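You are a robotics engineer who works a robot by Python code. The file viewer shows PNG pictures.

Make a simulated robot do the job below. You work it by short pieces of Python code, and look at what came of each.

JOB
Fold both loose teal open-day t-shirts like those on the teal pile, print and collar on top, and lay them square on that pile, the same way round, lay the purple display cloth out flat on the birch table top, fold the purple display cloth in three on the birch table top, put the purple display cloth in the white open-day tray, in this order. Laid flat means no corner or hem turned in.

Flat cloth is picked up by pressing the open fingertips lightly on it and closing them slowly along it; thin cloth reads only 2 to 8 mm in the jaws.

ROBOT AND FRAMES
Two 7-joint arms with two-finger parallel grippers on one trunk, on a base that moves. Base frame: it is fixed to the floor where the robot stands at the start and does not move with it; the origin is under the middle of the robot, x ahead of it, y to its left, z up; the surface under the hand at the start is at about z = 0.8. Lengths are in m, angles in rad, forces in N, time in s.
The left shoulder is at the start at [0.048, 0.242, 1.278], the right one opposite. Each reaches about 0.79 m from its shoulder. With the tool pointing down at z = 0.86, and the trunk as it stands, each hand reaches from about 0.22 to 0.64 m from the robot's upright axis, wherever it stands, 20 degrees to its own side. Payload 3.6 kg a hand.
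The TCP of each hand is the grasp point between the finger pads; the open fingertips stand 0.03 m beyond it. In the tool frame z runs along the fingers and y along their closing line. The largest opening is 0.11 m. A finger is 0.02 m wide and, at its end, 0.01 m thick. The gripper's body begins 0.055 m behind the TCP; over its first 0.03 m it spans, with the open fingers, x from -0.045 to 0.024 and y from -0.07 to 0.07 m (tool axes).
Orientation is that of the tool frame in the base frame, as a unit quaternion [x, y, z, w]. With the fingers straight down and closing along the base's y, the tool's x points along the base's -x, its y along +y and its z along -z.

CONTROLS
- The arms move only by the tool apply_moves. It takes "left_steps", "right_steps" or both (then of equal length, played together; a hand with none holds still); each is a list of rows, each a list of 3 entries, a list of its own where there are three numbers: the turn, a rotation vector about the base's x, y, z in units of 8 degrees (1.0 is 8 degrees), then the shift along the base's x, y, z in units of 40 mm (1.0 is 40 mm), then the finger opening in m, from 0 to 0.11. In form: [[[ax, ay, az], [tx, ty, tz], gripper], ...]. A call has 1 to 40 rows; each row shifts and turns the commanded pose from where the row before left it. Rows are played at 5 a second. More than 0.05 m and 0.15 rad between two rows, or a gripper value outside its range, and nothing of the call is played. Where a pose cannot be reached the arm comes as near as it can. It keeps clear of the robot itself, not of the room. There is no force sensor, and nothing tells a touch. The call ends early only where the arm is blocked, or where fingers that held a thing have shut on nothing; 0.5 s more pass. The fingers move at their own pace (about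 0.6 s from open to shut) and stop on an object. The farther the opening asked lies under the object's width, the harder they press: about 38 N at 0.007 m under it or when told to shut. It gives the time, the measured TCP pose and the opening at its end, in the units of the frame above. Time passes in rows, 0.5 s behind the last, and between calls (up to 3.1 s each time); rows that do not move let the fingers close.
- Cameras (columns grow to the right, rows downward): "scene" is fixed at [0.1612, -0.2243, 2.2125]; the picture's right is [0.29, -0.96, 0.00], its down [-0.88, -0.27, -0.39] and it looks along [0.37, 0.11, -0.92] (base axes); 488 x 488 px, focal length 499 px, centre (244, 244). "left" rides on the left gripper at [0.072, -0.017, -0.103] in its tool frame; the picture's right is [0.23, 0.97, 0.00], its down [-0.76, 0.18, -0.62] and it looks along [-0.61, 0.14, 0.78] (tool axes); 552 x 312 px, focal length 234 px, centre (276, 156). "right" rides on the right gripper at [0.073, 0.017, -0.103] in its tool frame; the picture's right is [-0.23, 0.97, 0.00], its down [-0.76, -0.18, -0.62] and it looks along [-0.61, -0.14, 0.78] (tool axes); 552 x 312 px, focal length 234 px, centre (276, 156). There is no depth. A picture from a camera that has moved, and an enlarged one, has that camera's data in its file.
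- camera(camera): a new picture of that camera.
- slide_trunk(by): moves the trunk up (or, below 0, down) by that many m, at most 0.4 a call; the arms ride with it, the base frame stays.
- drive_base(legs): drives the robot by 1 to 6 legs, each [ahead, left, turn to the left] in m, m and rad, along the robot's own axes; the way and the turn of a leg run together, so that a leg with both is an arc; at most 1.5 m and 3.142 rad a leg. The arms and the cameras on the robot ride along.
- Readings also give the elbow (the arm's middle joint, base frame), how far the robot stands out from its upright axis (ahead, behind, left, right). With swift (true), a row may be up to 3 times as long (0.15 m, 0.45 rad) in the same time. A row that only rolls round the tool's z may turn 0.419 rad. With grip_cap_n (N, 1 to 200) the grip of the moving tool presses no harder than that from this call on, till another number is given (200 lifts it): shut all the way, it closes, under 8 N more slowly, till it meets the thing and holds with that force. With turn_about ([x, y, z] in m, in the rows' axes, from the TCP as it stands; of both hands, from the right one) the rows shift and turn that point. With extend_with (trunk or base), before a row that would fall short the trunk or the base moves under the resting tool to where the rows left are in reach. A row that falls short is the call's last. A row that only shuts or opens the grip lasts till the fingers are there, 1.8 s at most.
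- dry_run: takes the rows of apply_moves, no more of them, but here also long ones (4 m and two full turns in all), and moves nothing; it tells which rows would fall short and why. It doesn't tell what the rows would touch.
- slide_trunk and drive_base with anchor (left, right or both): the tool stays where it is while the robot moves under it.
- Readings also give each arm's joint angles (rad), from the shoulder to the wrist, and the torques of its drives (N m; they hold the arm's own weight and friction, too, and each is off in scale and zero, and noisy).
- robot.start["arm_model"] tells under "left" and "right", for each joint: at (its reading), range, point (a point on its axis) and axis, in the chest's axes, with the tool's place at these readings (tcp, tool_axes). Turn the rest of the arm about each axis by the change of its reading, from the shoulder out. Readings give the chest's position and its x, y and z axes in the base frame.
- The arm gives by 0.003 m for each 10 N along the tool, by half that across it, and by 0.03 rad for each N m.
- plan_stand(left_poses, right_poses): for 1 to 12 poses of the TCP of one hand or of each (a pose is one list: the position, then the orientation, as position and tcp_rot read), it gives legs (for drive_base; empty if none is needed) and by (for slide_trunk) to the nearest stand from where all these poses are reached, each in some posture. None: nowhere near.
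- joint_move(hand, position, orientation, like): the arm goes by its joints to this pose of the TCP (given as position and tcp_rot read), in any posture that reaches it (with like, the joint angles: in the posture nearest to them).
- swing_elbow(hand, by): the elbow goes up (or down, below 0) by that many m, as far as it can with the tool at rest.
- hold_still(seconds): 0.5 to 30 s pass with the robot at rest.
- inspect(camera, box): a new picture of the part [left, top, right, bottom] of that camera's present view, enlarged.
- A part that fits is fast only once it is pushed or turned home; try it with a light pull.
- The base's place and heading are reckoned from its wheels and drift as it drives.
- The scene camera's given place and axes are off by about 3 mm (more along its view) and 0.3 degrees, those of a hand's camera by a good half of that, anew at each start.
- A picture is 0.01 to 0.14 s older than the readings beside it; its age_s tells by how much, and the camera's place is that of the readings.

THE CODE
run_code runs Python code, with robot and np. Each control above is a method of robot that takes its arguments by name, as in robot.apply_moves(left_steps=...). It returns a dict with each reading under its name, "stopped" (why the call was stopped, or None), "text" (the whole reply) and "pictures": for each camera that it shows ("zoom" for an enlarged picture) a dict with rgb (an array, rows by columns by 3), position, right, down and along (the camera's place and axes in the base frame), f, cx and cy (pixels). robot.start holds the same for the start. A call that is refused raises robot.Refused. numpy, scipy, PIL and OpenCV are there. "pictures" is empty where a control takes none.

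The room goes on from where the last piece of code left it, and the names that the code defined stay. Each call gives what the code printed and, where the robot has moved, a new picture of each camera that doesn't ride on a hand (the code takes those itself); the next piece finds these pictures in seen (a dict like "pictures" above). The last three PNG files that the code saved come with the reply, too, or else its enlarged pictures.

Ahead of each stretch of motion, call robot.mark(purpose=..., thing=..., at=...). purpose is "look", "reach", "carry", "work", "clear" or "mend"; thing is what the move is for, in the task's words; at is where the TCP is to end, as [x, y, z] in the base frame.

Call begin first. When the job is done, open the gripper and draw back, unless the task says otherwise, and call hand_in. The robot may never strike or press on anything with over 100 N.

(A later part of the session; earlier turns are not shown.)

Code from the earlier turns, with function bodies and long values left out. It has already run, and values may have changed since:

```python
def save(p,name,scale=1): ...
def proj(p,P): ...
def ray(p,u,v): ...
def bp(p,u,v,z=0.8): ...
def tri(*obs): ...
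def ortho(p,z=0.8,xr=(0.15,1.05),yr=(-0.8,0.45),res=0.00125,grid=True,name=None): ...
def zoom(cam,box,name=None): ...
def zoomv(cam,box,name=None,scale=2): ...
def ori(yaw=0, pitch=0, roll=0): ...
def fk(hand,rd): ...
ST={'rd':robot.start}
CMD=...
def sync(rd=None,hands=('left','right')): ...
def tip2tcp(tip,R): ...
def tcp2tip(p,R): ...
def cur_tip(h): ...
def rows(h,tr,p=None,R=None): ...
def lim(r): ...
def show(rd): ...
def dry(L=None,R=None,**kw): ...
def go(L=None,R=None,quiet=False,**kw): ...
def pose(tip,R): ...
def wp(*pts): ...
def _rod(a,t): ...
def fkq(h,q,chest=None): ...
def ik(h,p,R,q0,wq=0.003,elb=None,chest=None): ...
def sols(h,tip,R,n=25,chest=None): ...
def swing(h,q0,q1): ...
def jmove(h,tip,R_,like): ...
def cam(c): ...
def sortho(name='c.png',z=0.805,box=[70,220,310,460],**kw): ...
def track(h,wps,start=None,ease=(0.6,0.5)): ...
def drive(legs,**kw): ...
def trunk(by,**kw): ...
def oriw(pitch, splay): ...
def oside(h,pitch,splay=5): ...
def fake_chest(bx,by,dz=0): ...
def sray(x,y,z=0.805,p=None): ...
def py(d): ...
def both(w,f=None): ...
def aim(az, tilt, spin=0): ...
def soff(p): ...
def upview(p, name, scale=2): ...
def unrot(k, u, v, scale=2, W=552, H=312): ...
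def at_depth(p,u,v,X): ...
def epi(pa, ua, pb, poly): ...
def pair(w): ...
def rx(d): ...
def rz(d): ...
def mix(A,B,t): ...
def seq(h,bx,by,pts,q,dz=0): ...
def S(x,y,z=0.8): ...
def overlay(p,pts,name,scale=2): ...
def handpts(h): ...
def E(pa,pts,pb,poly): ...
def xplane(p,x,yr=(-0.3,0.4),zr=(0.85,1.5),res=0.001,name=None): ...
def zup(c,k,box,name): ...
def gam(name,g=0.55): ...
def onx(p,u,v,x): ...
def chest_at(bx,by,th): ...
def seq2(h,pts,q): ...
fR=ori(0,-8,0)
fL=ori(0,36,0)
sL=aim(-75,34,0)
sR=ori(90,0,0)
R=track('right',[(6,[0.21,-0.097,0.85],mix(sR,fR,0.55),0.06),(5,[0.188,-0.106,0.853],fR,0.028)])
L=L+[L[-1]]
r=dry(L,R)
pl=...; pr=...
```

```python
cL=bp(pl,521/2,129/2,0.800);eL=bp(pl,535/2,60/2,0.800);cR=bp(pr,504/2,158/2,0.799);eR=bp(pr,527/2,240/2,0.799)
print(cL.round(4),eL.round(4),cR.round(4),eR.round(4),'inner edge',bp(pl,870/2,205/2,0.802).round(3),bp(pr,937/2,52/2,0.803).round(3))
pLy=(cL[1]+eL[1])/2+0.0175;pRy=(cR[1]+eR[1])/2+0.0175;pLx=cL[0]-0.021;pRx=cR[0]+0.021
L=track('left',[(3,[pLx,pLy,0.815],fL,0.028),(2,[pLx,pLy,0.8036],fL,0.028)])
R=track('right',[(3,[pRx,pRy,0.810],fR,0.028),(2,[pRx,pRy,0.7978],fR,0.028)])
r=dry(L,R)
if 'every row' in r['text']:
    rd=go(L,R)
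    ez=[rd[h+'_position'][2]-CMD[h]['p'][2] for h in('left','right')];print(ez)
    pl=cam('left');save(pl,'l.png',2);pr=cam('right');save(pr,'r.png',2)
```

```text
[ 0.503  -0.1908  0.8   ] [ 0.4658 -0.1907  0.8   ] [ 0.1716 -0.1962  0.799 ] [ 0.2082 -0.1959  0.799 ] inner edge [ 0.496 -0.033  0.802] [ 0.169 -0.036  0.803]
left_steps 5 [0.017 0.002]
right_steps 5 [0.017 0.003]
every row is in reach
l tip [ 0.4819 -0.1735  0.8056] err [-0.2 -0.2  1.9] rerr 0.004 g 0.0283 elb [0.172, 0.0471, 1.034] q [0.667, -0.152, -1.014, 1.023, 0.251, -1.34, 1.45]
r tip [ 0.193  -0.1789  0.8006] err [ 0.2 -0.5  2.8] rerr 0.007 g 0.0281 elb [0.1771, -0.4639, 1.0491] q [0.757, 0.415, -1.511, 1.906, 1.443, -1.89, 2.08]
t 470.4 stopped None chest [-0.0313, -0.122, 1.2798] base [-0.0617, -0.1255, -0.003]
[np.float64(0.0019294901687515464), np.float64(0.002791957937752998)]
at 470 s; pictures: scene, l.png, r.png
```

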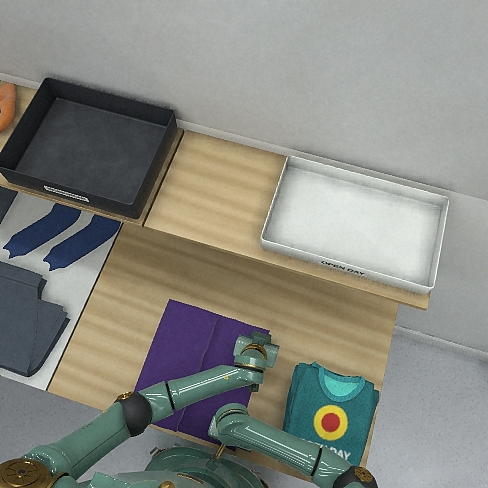

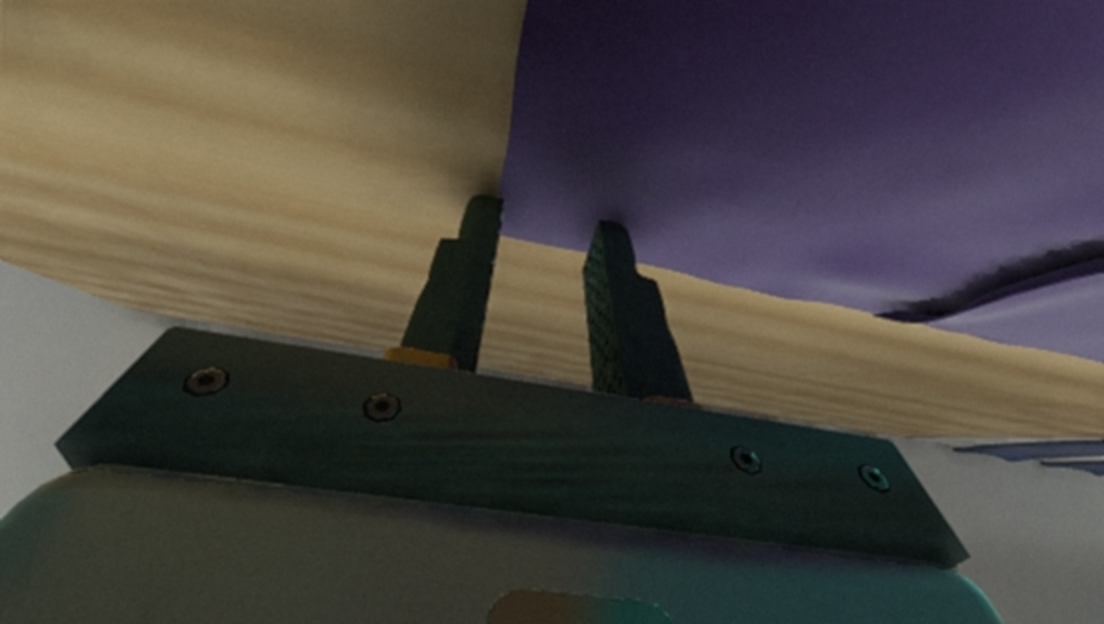

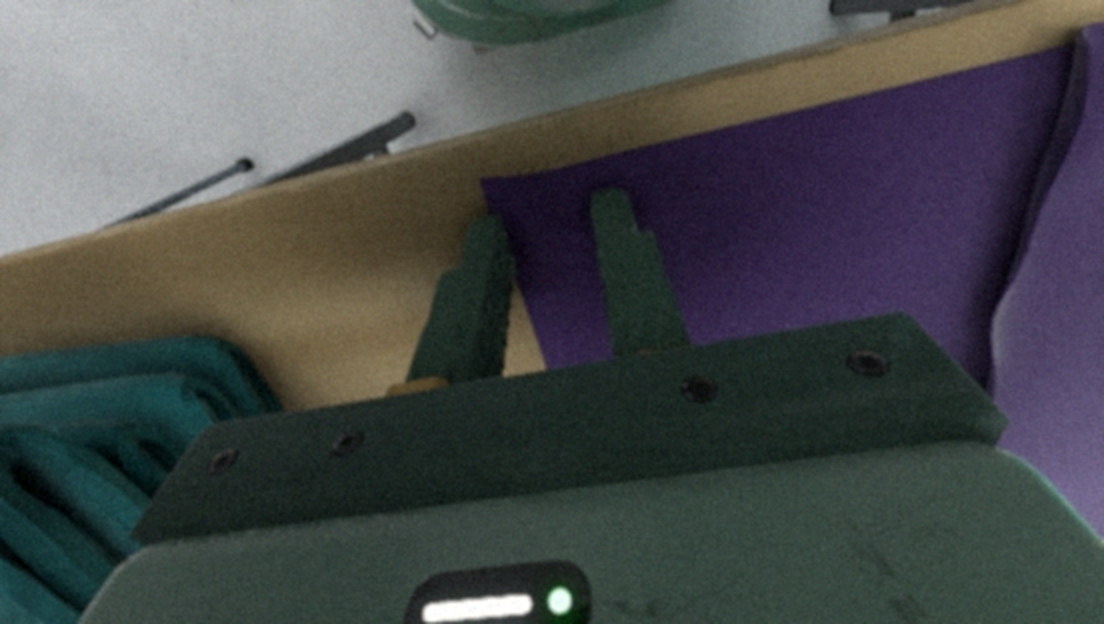

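```python
robot.mark(purpose='work',thing='fold the right third of the purple display cloth',at=[0.47,0.08,0.845])
L=track('left',[(7,[pLx,pLy+0.0095,0.8034],fL,0.0),(1,None,None,0.0)])
R=track('right',[(7,[pRx,pRy+0.009,0.7980],fR,0.0),(1,None,None,0.0)])
rd=go(L,R)
if min(rd['left_grip_width'],rd['right_grip_width'])>0.0014:
    yL0=pLy+0.0095;yR0=pRy+0.009
    L=track('left',[(3,[pLx,yL0+0.015,0.842],ori(0,35,-7),None),(3,[pLx,yL0+0.048,0.890],ori(0,33,-18),None)])
    R=track('right',[(3,[pRx,yR0+0.015,0.837],ori(0,-8,-6),None),(3,[pRx,yR0+0.048,0.885],ori(0,-8,-15),None)])
    r=dry(L,R)
    if 'every row' in r['text']:
        rd=go(L,R)
        if min(rd['left_grip_width'],rd['right_grip_width'])>0.0012:
            drive([[0.0,0.12,0]])
sortho('o.png',0.805,[30,200,330,488],xr=(0.08,0.62),yr=(-0.32,0.38),res=0.0007)
pl=cam('left');kl=upview(pl,'l.png');pr=cam('right');kr=upview(pr,'r.png')
```

```text
l tip [ 0.4819 -0.1651  0.8057] err [-0.3 -1.4  2.1] rerr 0.009 g 0.0018 elb [0.1691, 0.056, 1.03] q [0.653, -0.126, -1.005, 1.066, 0.25, -1.347, 1.445]
r tip [ 0.1931 -0.1693  0.8005] err [0.4 0.2 2.5] rerr 0.007 g 0.0 elb [0.18, -0.4539, 1.0472] q [0.763, 0.382, -1.518, 1.885, 1.45, -1.902, 2.1]
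t 472.4 stopped None chest [-0.0309, -0.1222, 1.2796] base [-0.0616, -0.1255, -0.003]
at 473 s; pictures: scene, o.png, l.png, r.png
```

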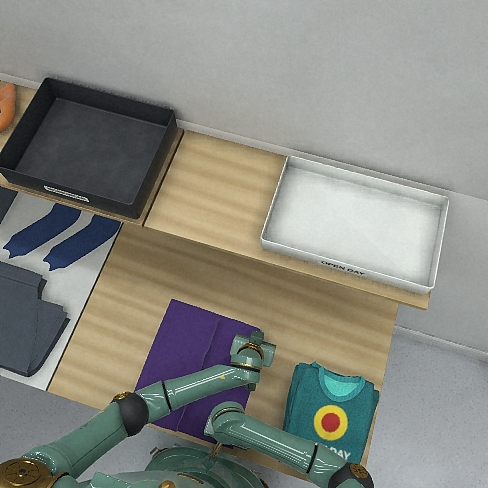

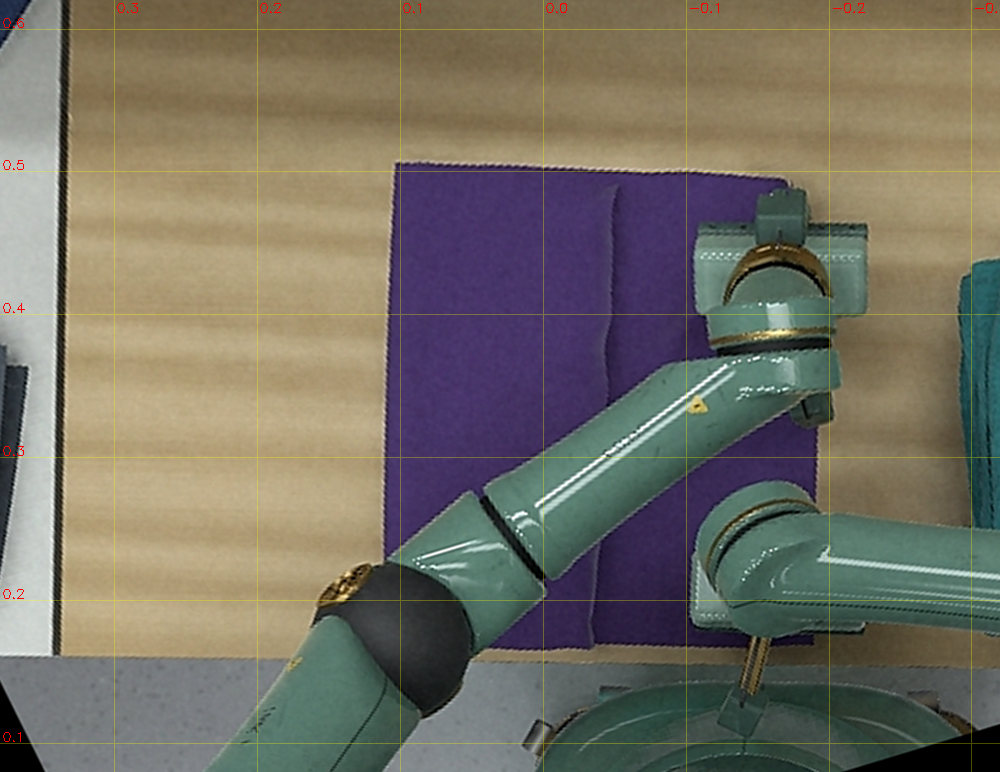

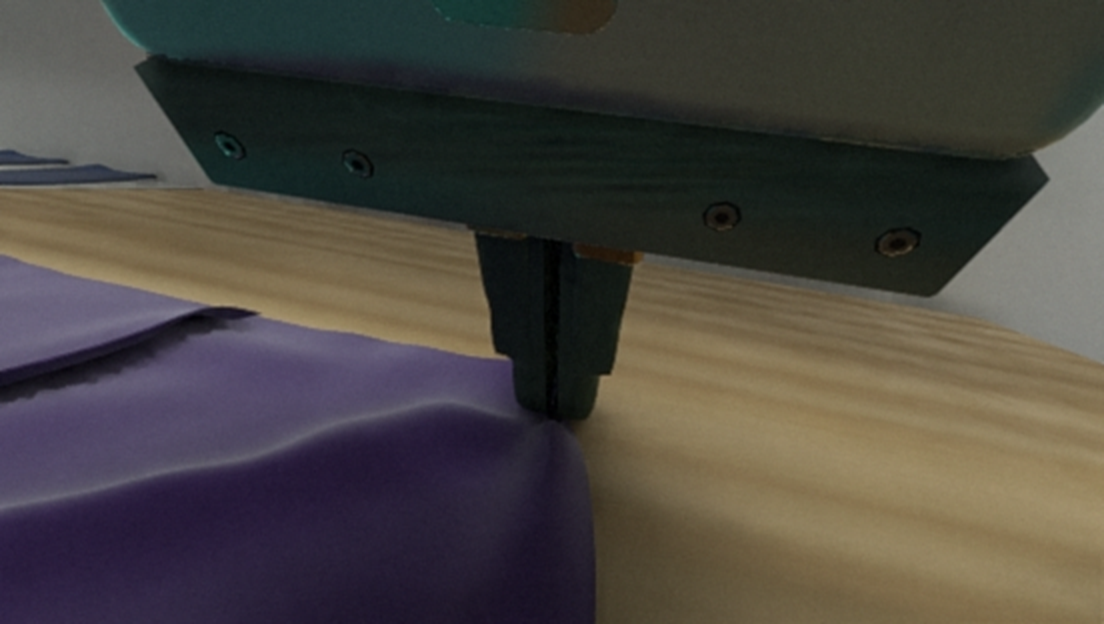

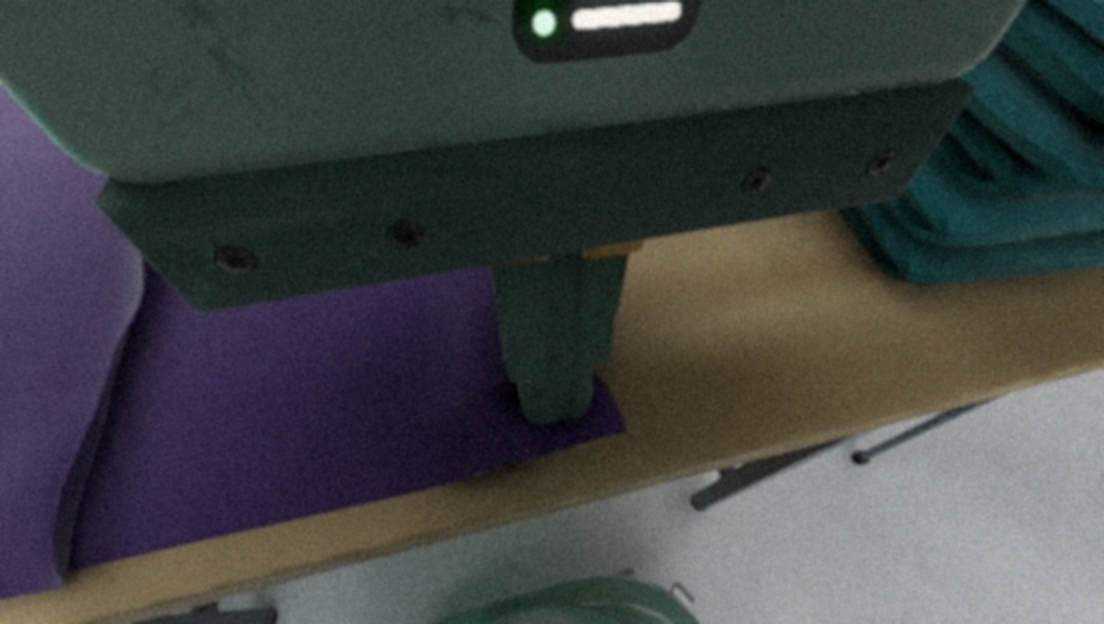

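```python
cR=bp(pr,*unrot(kr,626,432),0.7995);eR=bp(pr,*unrot(kr,597,377),0.7995);print(cR,eR)
robot.mark(purpose='mend',thing='near right corner of the purple display cloth',at=[0.198,-0.168,0.83])
pRx=cR[0]+0.022;pRy=(cR[1]+eR[1])/2+0.019
fR2=ori(0,-4,0)
R=track('right',[(1,[0.193,-0.1693,0.805],fR,0.0),(3,[pRx,pRy,0.806],fR2,0.034),(1,[pRx,pRy,0.803],fR2,0.034),(2,[pRx,pRy,0.7968],fR2,0.034)])
r=dry(None,R)
if 'every row' in r['text']:
    go(None,R)
    pr=cam('right');kr=upview(pr,'r.png')
```

```text
[ 0.17488012 -0.18866256  0.7995    ] [ 0.1946239  -0.18493104  0.7995    ]
right_steps 7 [0.007 0.023]
every row is in reach
l tip [ 0.4819 -0.165   0.8057] err [-0.3 -1.3  2.1] rerr 0.009 g 0.0018 elb [0.1691, 0.056, 1.03] q [0.653, -0.124, -1.005, 1.065, 0.25, -1.346, 1.445]
r tip [ 0.1974 -0.1681  0.8002] err [ 0.4 -0.2  3.4] rerr 0.005 g 0.0342 elb [0.178, -0.4542, 1.0448] q [0.756, 0.382, -1.534, 1.911, 1.372, -1.902, 2.129]
t 474.1 stopped None chest [-0.0312, -0.1222, 1.2797] base [-0.0616, -0.1255, -0.003]
at 474 s; pictures: scene, r.png
```

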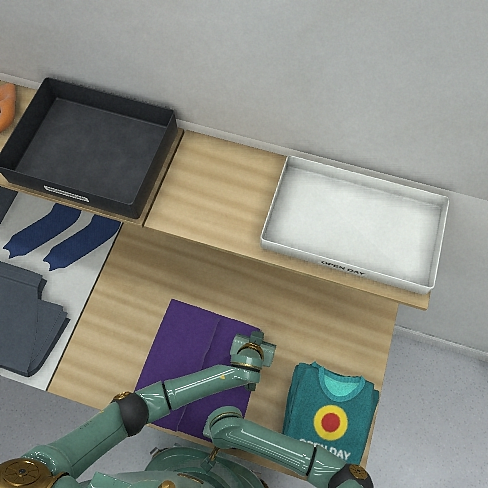

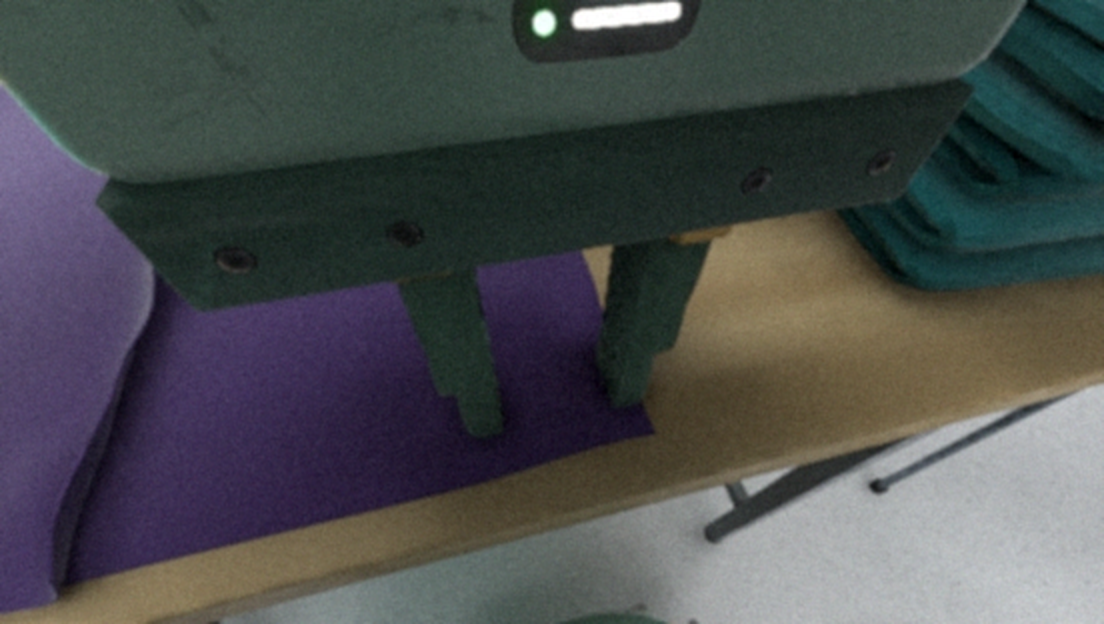

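```python
R=track('right',[(9,[pRx,pRy+0.010,0.7972],fR2,0.0),(1,None,None,0.0)])
rd=go(None,R)
pr=cam('right');kr=upview(pr,'r.png')
```

```text
l tip [ 0.482  -0.165   0.8057] err [-0.2 -1.3  2.1] rerr 0.009 g 0.0018 elb [0.1691, 0.056, 1.03] q [0.653, -0.126, -1.005, 1.066, 0.25, -1.347, 1.445]
r tip [ 0.1973 -0.1576  0.7999] err [0.2 0.2 2.7] rerr 0.007 g 0.002 elb [0.1801, -0.4439, 1.0429] q [0.757, 0.351, -1.539, 1.892, 1.37, -1.909, 2.143]
t 477.4 stopped None chest [-0.0309, -0.1221, 1.2796] base [-0.0616, -0.1255, -0.003]
at 477 s; pictures: scene, r.png
```

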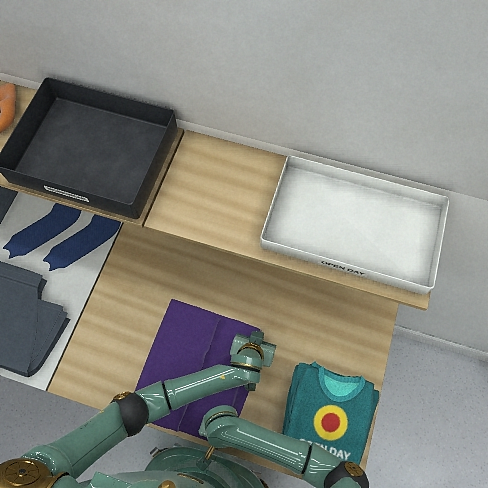

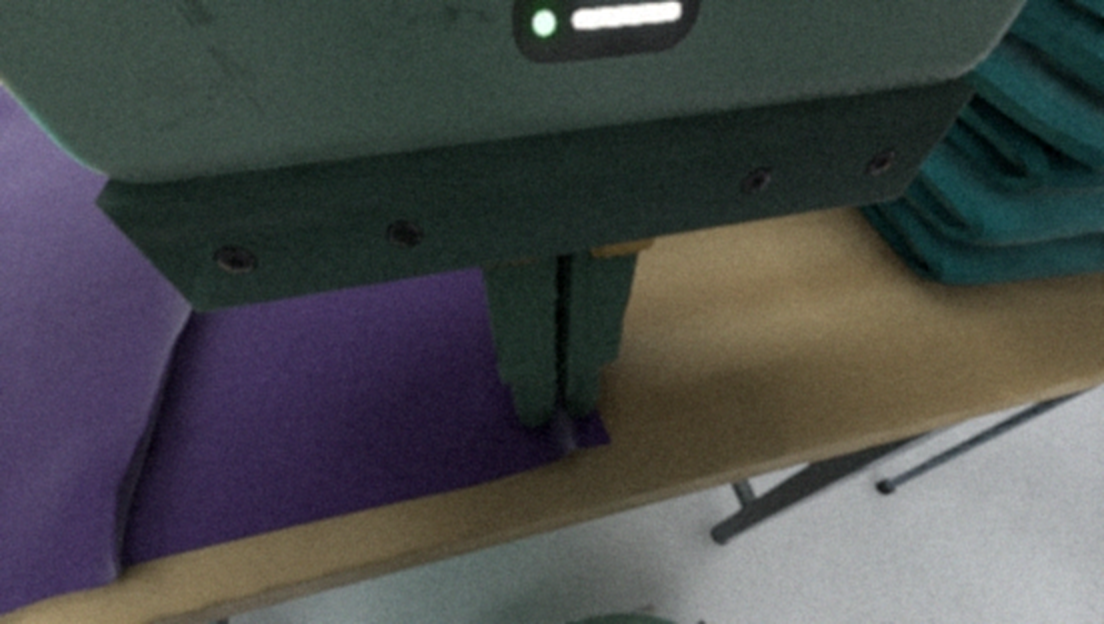

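```python
robot.mark(purpose='work',thing='fold the right third of the purple display cloth',at=[0.47,0.06,0.845])
L=track('left',[(3,[pLx,-0.150,0.842],ori(0,35,-7),None),(3,[pLx,-0.118,0.885],ori(0,33,-18),None)])
R=track('right',[(3,[pRx-0.001,-0.144,0.837],ori(0,-6,-6),None),(3,[pRx-0.002,-0.115,0.880],ori(0,-8,-15),None)])
r=dry(L,R)
if 'every row' in r['text']:
    rd=go(L,R)
    if min(rd['left_grip_width'],rd['right_grip_width'])>0.0012:
        drive([[0.0,0.11,0]])
sortho('o.png',0.805,[30,200,330,488],xr=(0.08,0.62),yr=(-0.32,0.38),res=0.0007)
pl=cam('left');kl=upview(pl,'l.png');pr=cam('right');kr=upview(pr,'r.png')
```

```text
left_steps 6 [0.021 0.065]
right_steps 6 [0.02  0.054]
every row is in reach
l tip [ 0.4819 -0.1183  0.8852] err [-0.2 -0.4  0.2] rerr 0.004 g 0.0018 elb [0.1592, 0.1401, 1.015] q [0.583, 0.133, -0.805, 1.564, 0.628, -1.449, 1.353]
r tip [ 0.1954 -0.115   0.8799] err [ 0.3  0.1 -0.1] rerr 0.006 g 0.002 elb [0.25, -0.3461, 1.106] q [1.073, 0.033, -1.663, 1.751, 1.995, -2.276, 2.608]
t 479.1 stopped None chest [-0.0301, -0.1226, 1.2794] base [-0.0616, -0.1256, -0.003]
l tip [ 0.4829 -0.0077  0.885 ] err [0. 0. 0.] rerr 0.000 g 0.0018 elb [0.16, 0.25, 1.0148] q [0.583, 0.134, -0.803, 1.566, 0.63, -1.445, 1.351]
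r tip [ 0.1959 -0.004   0.8798] err [0. 0. 0.] rerr 0.000 g 0.002 elb [0.2501, -0.2361, 1.105] q [1.072, 0.033, -1.663, 1.751, 1.993, -2.276, 2.608]
t 480.7 stopped None chest [-0.0295, -0.011, 1.2793] base [-0.0595, -0.0117, -0.002]
at 481 s; pictures: scene, o.png, l.png, r.png
```

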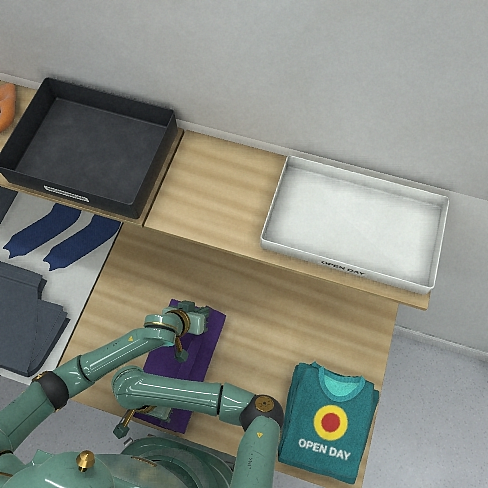

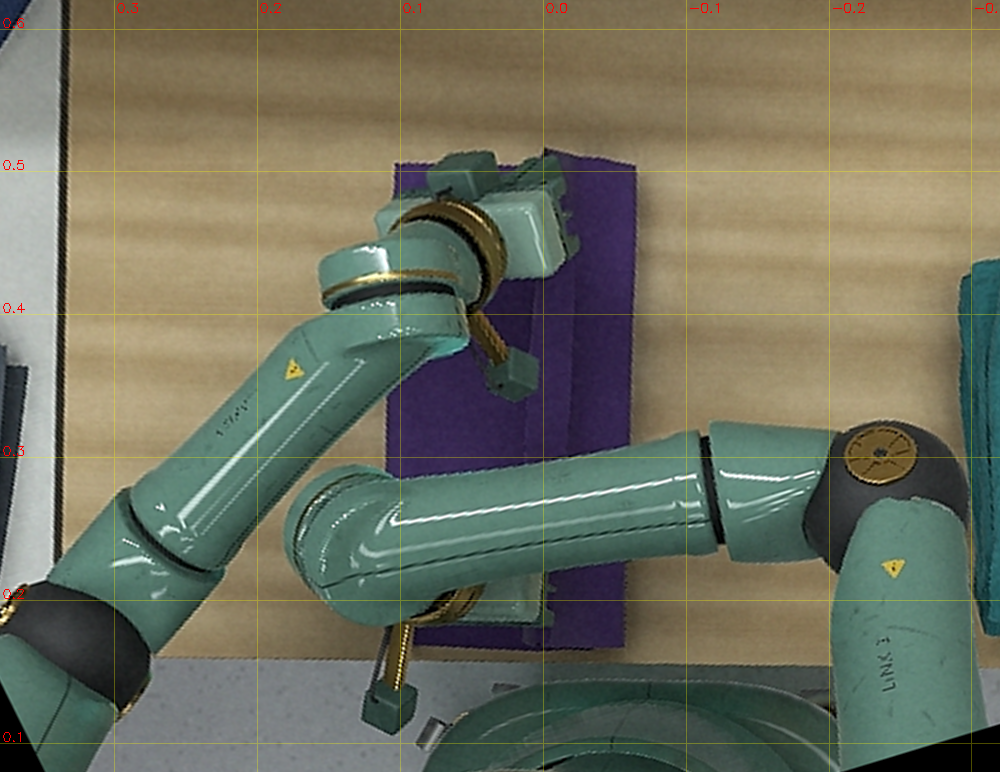

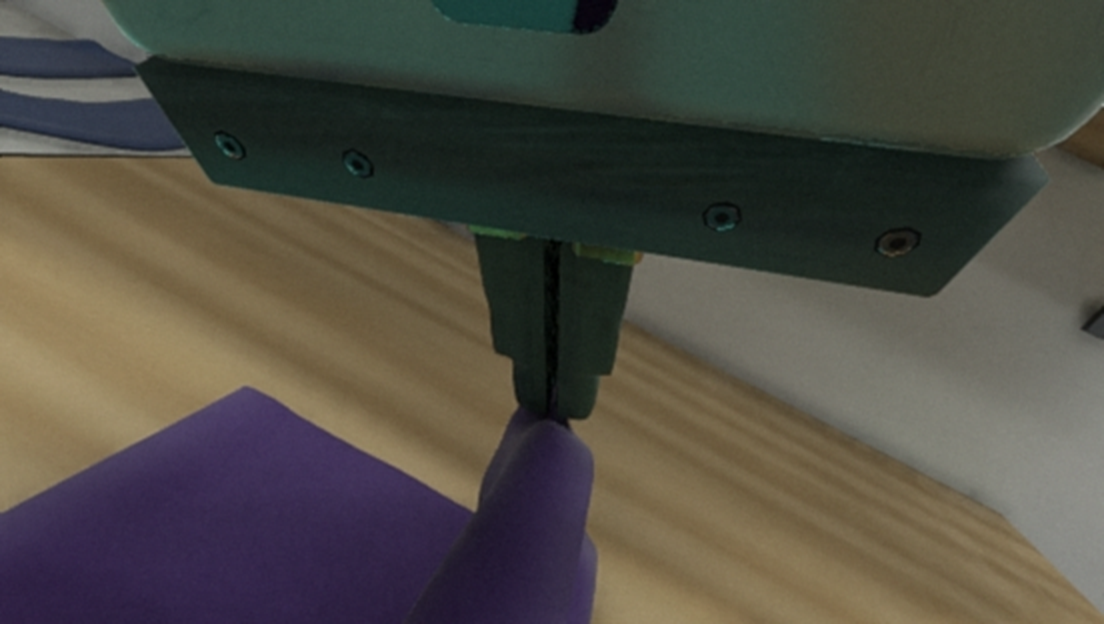

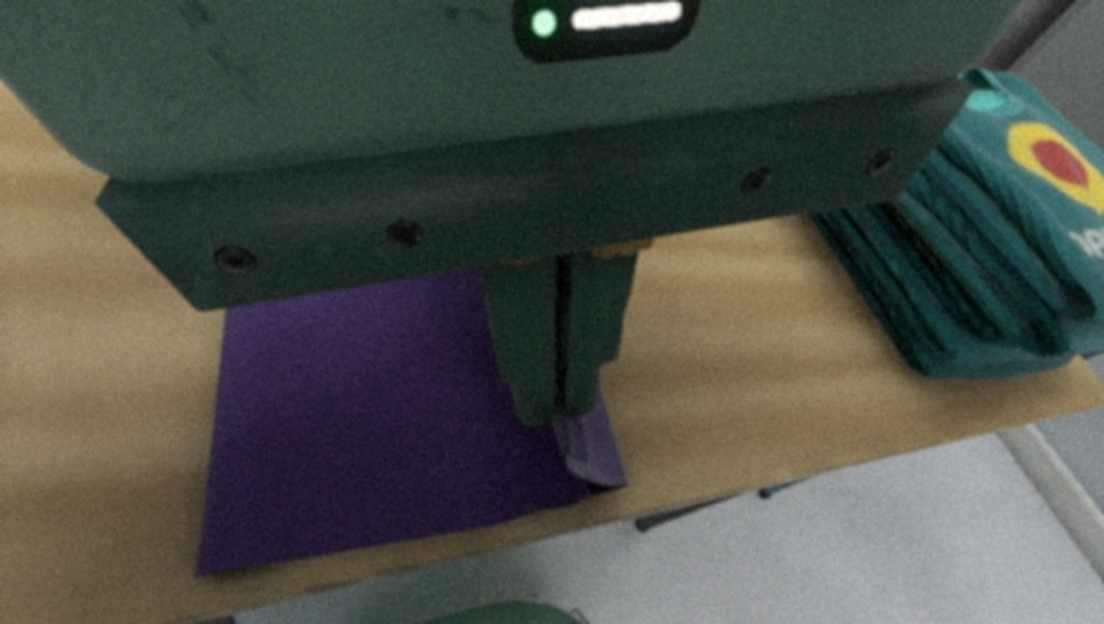

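```python
print(cur_tip('left'), cur_tip('right'))
print(CMD)
sortho('o.png',0.805,[30,200,330,488],xr=(0.08,0.62),yr=(-0.32,0.38),res=0.0007)
pl=cam('left'); pr=cam('right')
save(pl,'l.png',2); save(pr,'r.png',2)
```

```text
[ 0.48286659 -0.00766201  0.88498586] [ 0.19585341 -0.0039958   0.87981463]
{'left': {'p': array([4.665e-01, 1.000e-04, 9.089e-01]), 'R': Rotation.from_matrix(array([[-8.38075768e-01, -9.29725731e-04,  5.45553062e-01],
                            [-1.69480003e-01,  9.50964465e-01, -2.58733674e-01],
                            [-5.18561024e-01, -3.09298757e-01, -7.97137844e-01]])), 'g': 0.0}, 'right': {'p': array([0.1999, 0.0038, 0.9085]), 'R': Rotation.from_matrix(array([[-9.90861051e-01,  1.13986892e-04, -1.34886488e-01],
                            [ 3.54859191e-02,  9.64994026e-01, -2.59860116e-01],
                            [ 1.30135034e-01, -2.62271839e-01, -9.56179039e-01]])), 'g': 0.0}}
at 481 s; pictures: o.png, l.png, r.png
```

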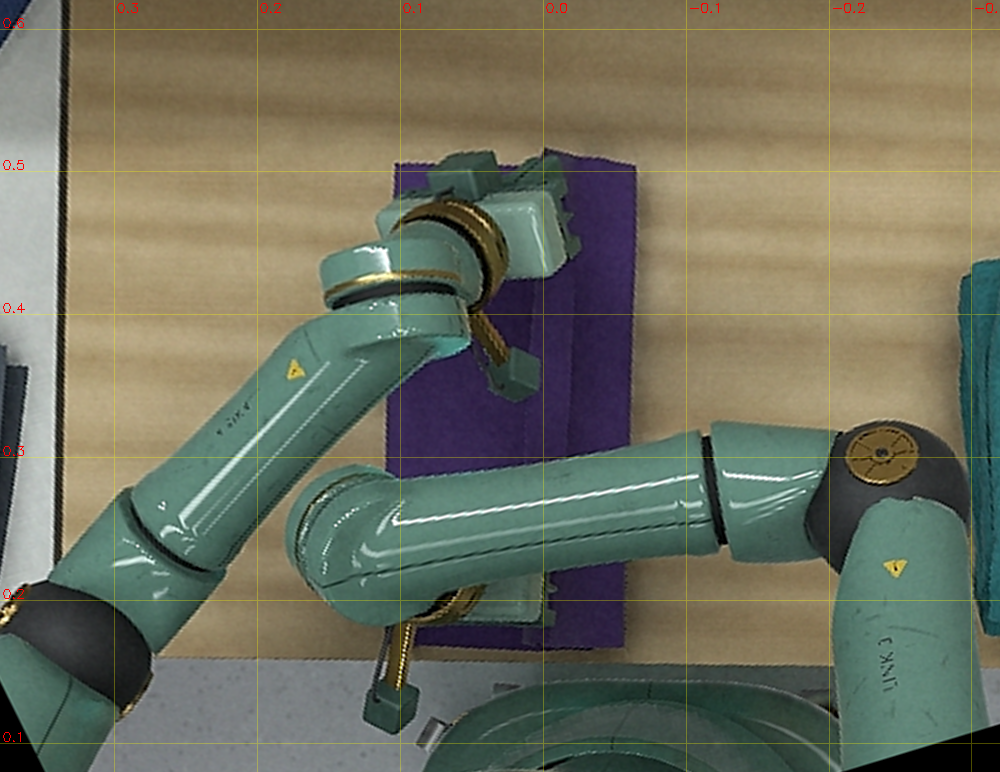

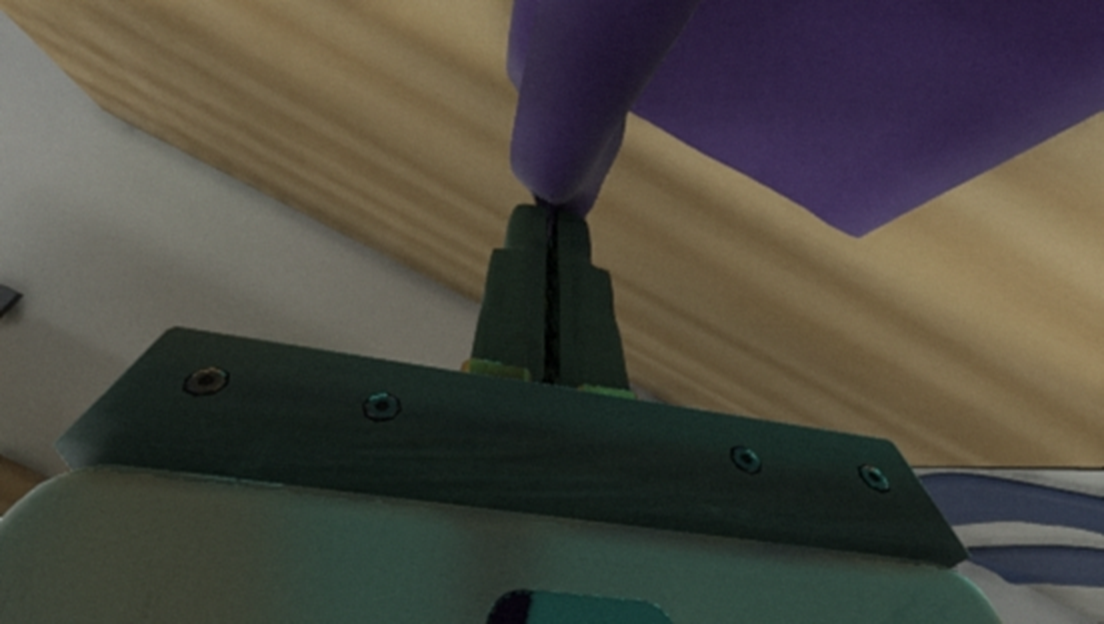

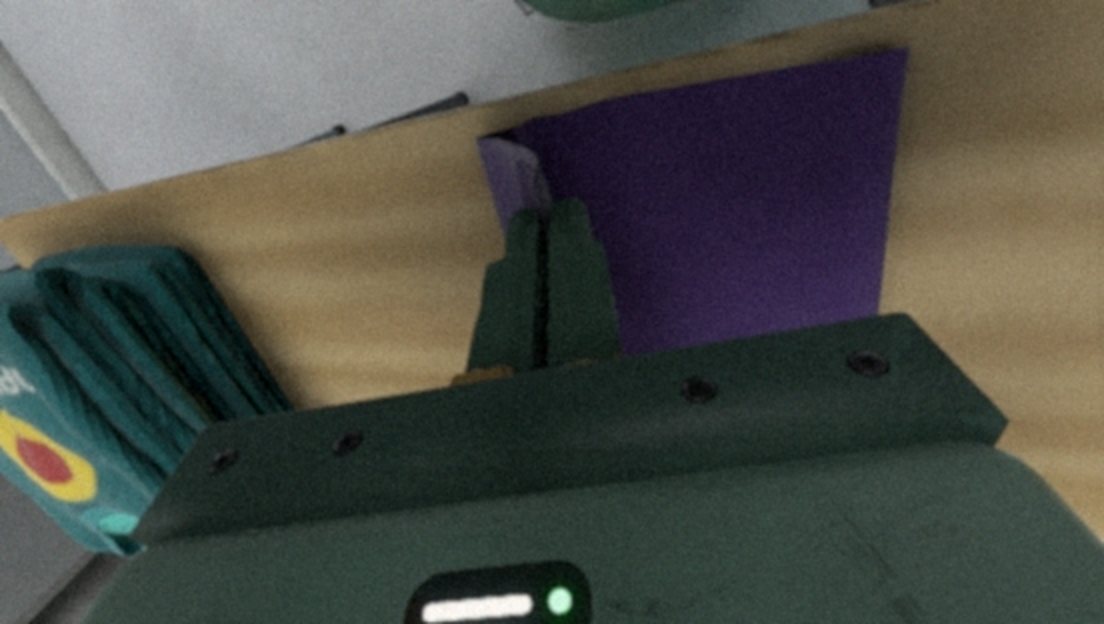

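```python
L=track('left',[(4,[0.483,0.024,0.855],ori(0,33,-24),0),(5,[0.483,0.048,0.826],ori(0,33,-30),0)])
R=track('right',[(4,[0.196,0.028,0.850],ori(0,-8,-22),0),(5,[0.196,0.052,0.823],ori(0,-8,-28),0)])
r=dry(L,R)
print(ST['rd']['text'])
```

```text
left_steps 9 [0.013 0.026]
right_steps 9 [0.013 0.03 ]
every row is in reach
time: 480.7
left_position: [0.4665, 0.0001, 0.9089]
left_tcp_rot: [-0.045, 0.947, -0.15, 0.281]
left_grip_width: 0.0018
left_joint angles: [0.583, 0.134, -0.803, 1.566, 0.63, -1.445, 1.351]
left_joint torques: [12.03, -2.2, 2.51, 4.42, -0.32, 0.5, -0.1]
left_elbow: [0.16, 0.25, 1.0148]
right_position: [0.1999, 0.0038, 0.9085]
right_tcp_rot: [0.009, 0.989, -0.132, -0.067]
right_grip_width: 0.002
right_joint angles: [1.072, 0.033, -1.663, 1.751, 1.993, -2.276, 2.608]
right_joint torques: [11.73, -4.07, 5.51, 2.01, 0.33, -0.07, 0.05]
right_elbow: [0.2501, -0.2361, 1.105]
trunk travel left (down, up): [-0.393, 0.37]
robot x, y, heading: [-0.0595, -0.0117, -0.002]
stands out: [0.55, 0.3, 0.33, 0.3]
chest position: [-0.0295, -0.011, 1.2793]
chest axes: [[0.997, -0.0029, -0.0776], [0.0028, 1.0, -0.0009], [0.0776, 0.0007, 0.997]]
at 481 s; pictures: scene
```

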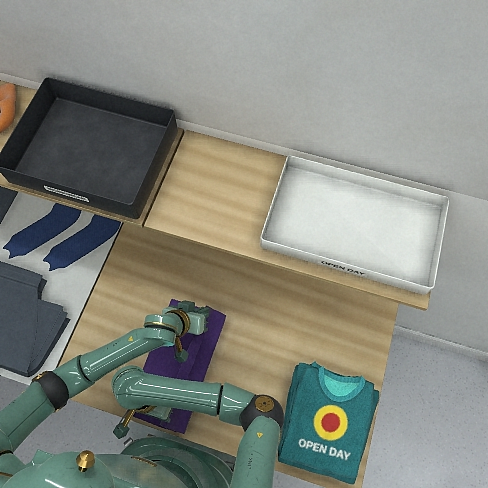

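```python
robot.mark(purpose='work',thing='purple display cloth',at=[float(v) for v in L[-1][0]])
go(L,R)
sortho('o.png',0.805,[30,200,330,488],xr=(0.08,0.62),yr=(-0.22,0.28),res=0.0005)
pl=cam('left'); pr=cam('right')
save(pl,'l.png',2); save(pr,'r.png',2); gam('l.png',0.6); gam('r.png',0.6)
```

```text
l tip [0.483  0.0471 0.8259] err [-0.1 -0.9 -0.2] rerr 0.004 g 0.0018 elb [0.1339, 0.3139, 1.0129] q [0.503, 0.344, -0.799, 1.485, 0.74, -0.939, 1.126]
r tip [0.1961 0.0511 0.8233] err [ 0.1 -0.9  0.3] rerr 0.004 g 0.002 elb [0.208, -0.1251, 1.0949] q [0.972, -0.339, -1.778, 1.119, 1.981, -2.314, 2.482]
t 483.4 stopped None chest [-0.0295, -0.0126, 1.2796] base [-0.0595, -0.0121, -0.002]
at 483 s; pictures: scene, o.png, l.png, r.png
```

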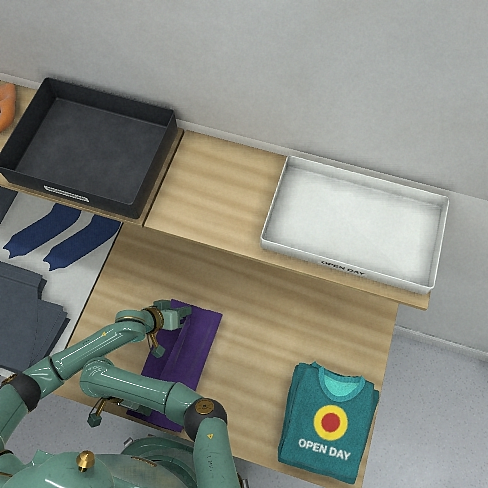

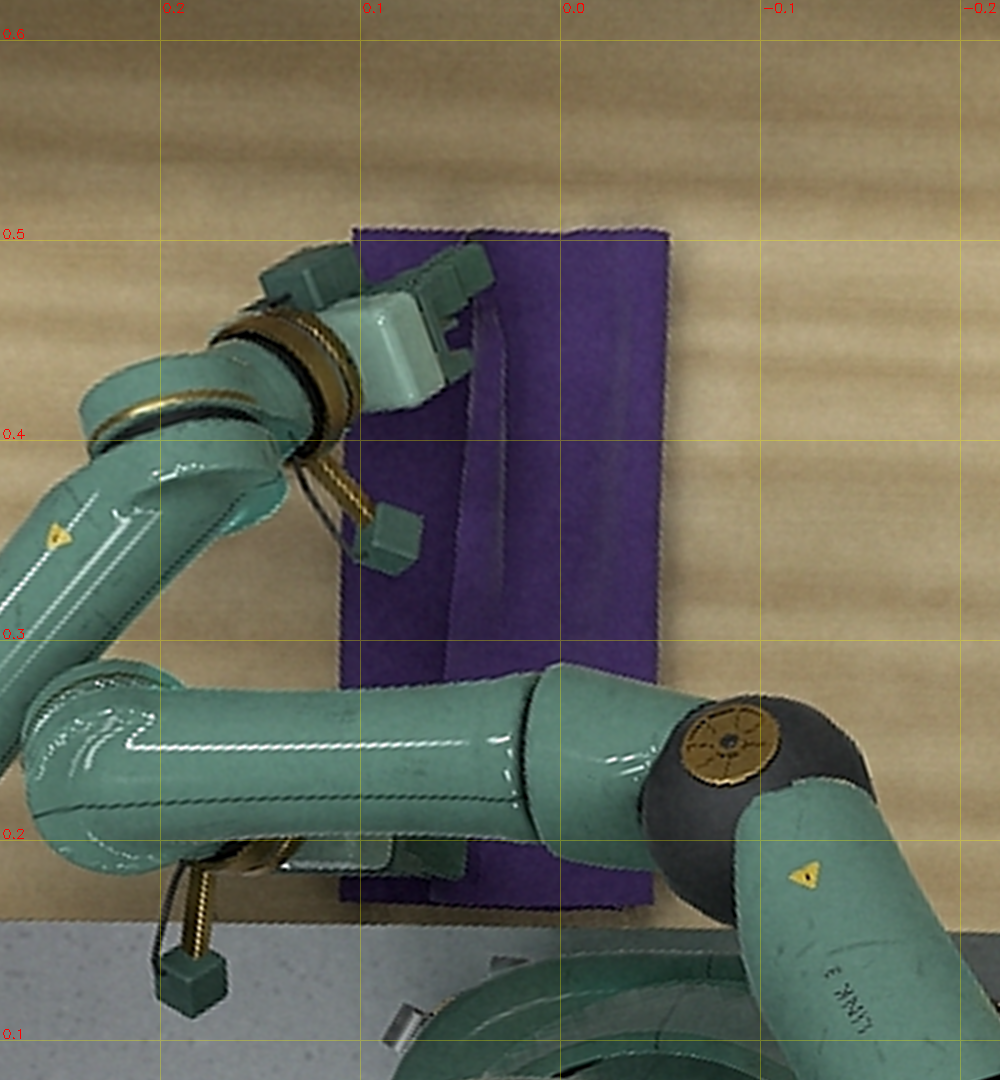

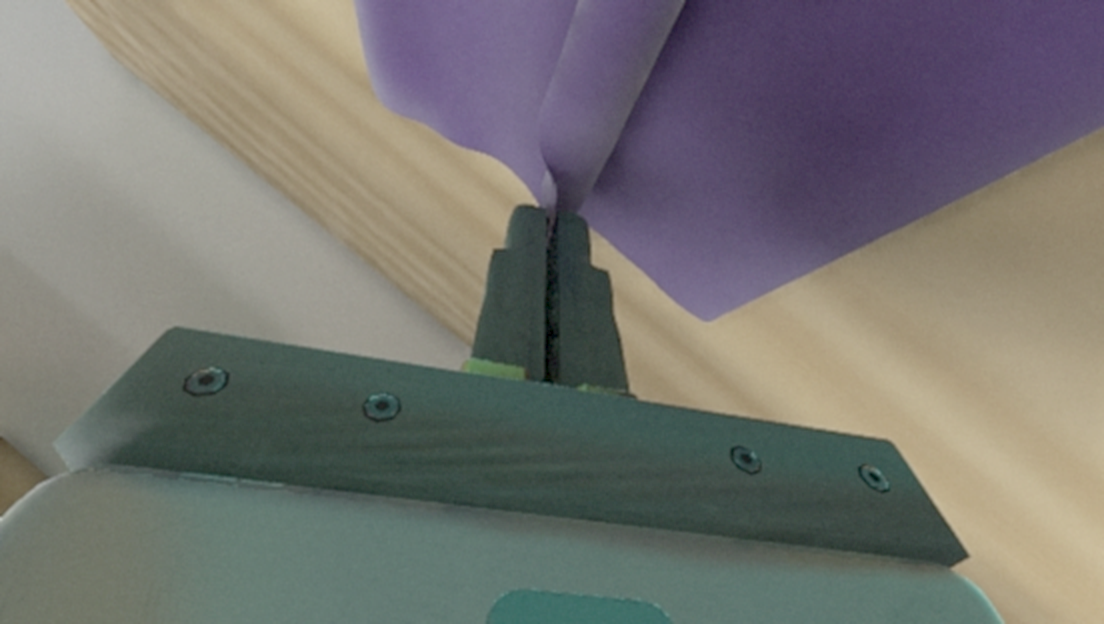

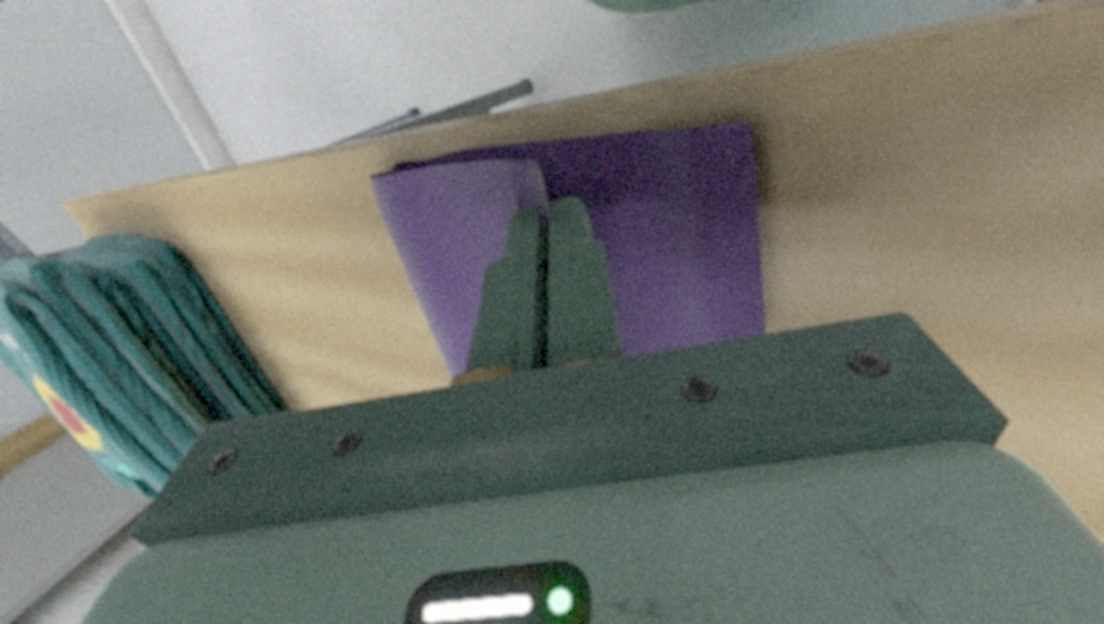

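```python
for sLn in [aim(-90,20,0),aim(-80,25,0)]:
    L=track('left',[(3,None,None,0.022),(3,[0.476,0.055,0.846],ori(0,31,-28),0.03),(12,[0.436,-0.002,0.835],sLn,0.105),(4,[0.436,-0.005,0.8095],sLn,0.105),(12,[0.436,0.10,0.8095],sLn,0.105)])
    R=track('right',[(3,None,None,0.022),(3,[0.199,0.058,0.844],ori(0,-8,-25),0.03),(12,[0.243,0.0,0.832],sR,0.10),(4,[0.243,-0.002,0.805],sR,0.10),(12,[0.243,0.10,0.805],sR,0.10)])
    r=dry(L,R)
qL=np.array(ST['rd']['left_joint angles']);qR=np.array(ST['rd']['right_joint angles'])
seq('left',-0.0595,-0.012,[([0.436,-0.002,0.835],aim(-90,20,0)),([0.436,0.10,0.81],aim(-90,20,0))],qL)
seq('right',-0.0595,-0.012,[([0.22,0.03,0.84],ori(45,-4,-12)),([0.243,-0.002,0.835],sR),([0.243,0.10,0.81],sR)],qR)
```

```text
left_steps 34 [0.012 0.14 ]
right_steps 34 [0.012 0.138]
every row is in reach
left_steps 34 [0.012 0.124]
right_steps 34 [0.012 0.138]
every row is in reach
l [ 0.436 -0.002  0.835] e 0.0000 [ 0.85  0.19 -1.01  1.2   1.44 -1.57 -0.35] elb [0.22 0.26 1.07] wr [0.44 0.07 1.04]
l [0.436 0.1   0.81 ] e 0.0000 [ 0.77  0.4  -0.94  1.26  1.51 -1.53 -0.54] elb [0.19 0.33 1.06] wr [0.44 0.18 1.02]
r [0.22 0.03 0.84] e 0.0000 [ 0.92 -0.04 -1.59  1.56  1.72 -2.23  1.63] elb [ 0.22 -0.21  1.07] wr [0.24 0.08 1.05]
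r [ 0.243 -0.002  0.835] e 0.0000 [ 0.89  0.21 -1.53  1.79  1.46 -1.97  0.62] elb [ 0.22 -0.29  1.06] wr [ 0.24 -0.    1.06]
r [0.243 0.1   0.81 ] e 0.0000 [ 0.85 -0.13 -1.55  1.37  1.37 -1.86  0.53] elb [ 0.2  -0.19  1.06] wr [0.24 0.1  1.03]
at 483 s; pictures: scene
```

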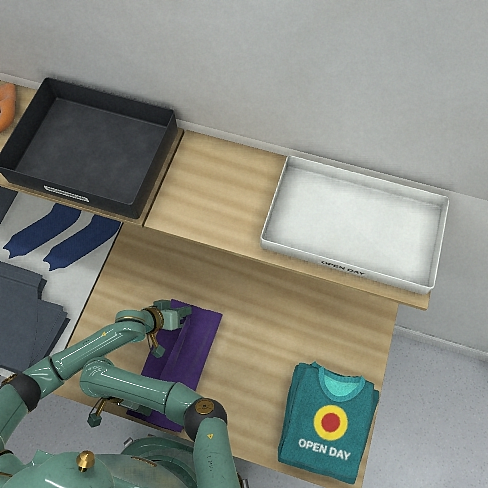

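```python
L=track('left',[(3,None,None,0.022),(4,[0.476,0.056,0.848],ori(0,31,-28),0.03)])
R=track('right',[(3,None,None,0.022),(4,[0.199,0.058,0.846],ori(0,-8,-25),0.03)])
robot.mark(purpose='clear',thing='purple display cloth',at=[float(v) for v in L[-1][0]])
go(L,R)
sortho('o.png',0.805,[30,200,330,488],xr=(0.08,0.62),yr=(-0.22,0.28),res=0.0005)
pl=cam('left'); pr=cam('right')
save(pl,'l.png',2); save(pr,'r.png',2); gam('l.png',0.6); gam('r.png',0.6)
```

```text
l tip [0.4753 0.0552 0.8476] err [-0.6 -0.9 -0.3] rerr 0.006 g 0.0295 elb [0.1369, 0.325, 1.018] q [0.52, 0.379, -0.791, 1.585, 0.81, -1.1, 1.187]
r tip [0.1996 0.0573 0.8459] err [ 0.6 -0.9 -0. ] rerr 0.006 g 0.03 elb [0.22, -0.135, 1.1029] q [1.012, -0.3, -1.73, 1.229, 2.014, -2.337, 2.531]
t 485.8 stopped None chest [-0.0295, -0.0126, 1.2797] base [-0.0595, -0.0121, -0.002]
at 486 s; pictures: scene, o.png, l.png, r.png
```

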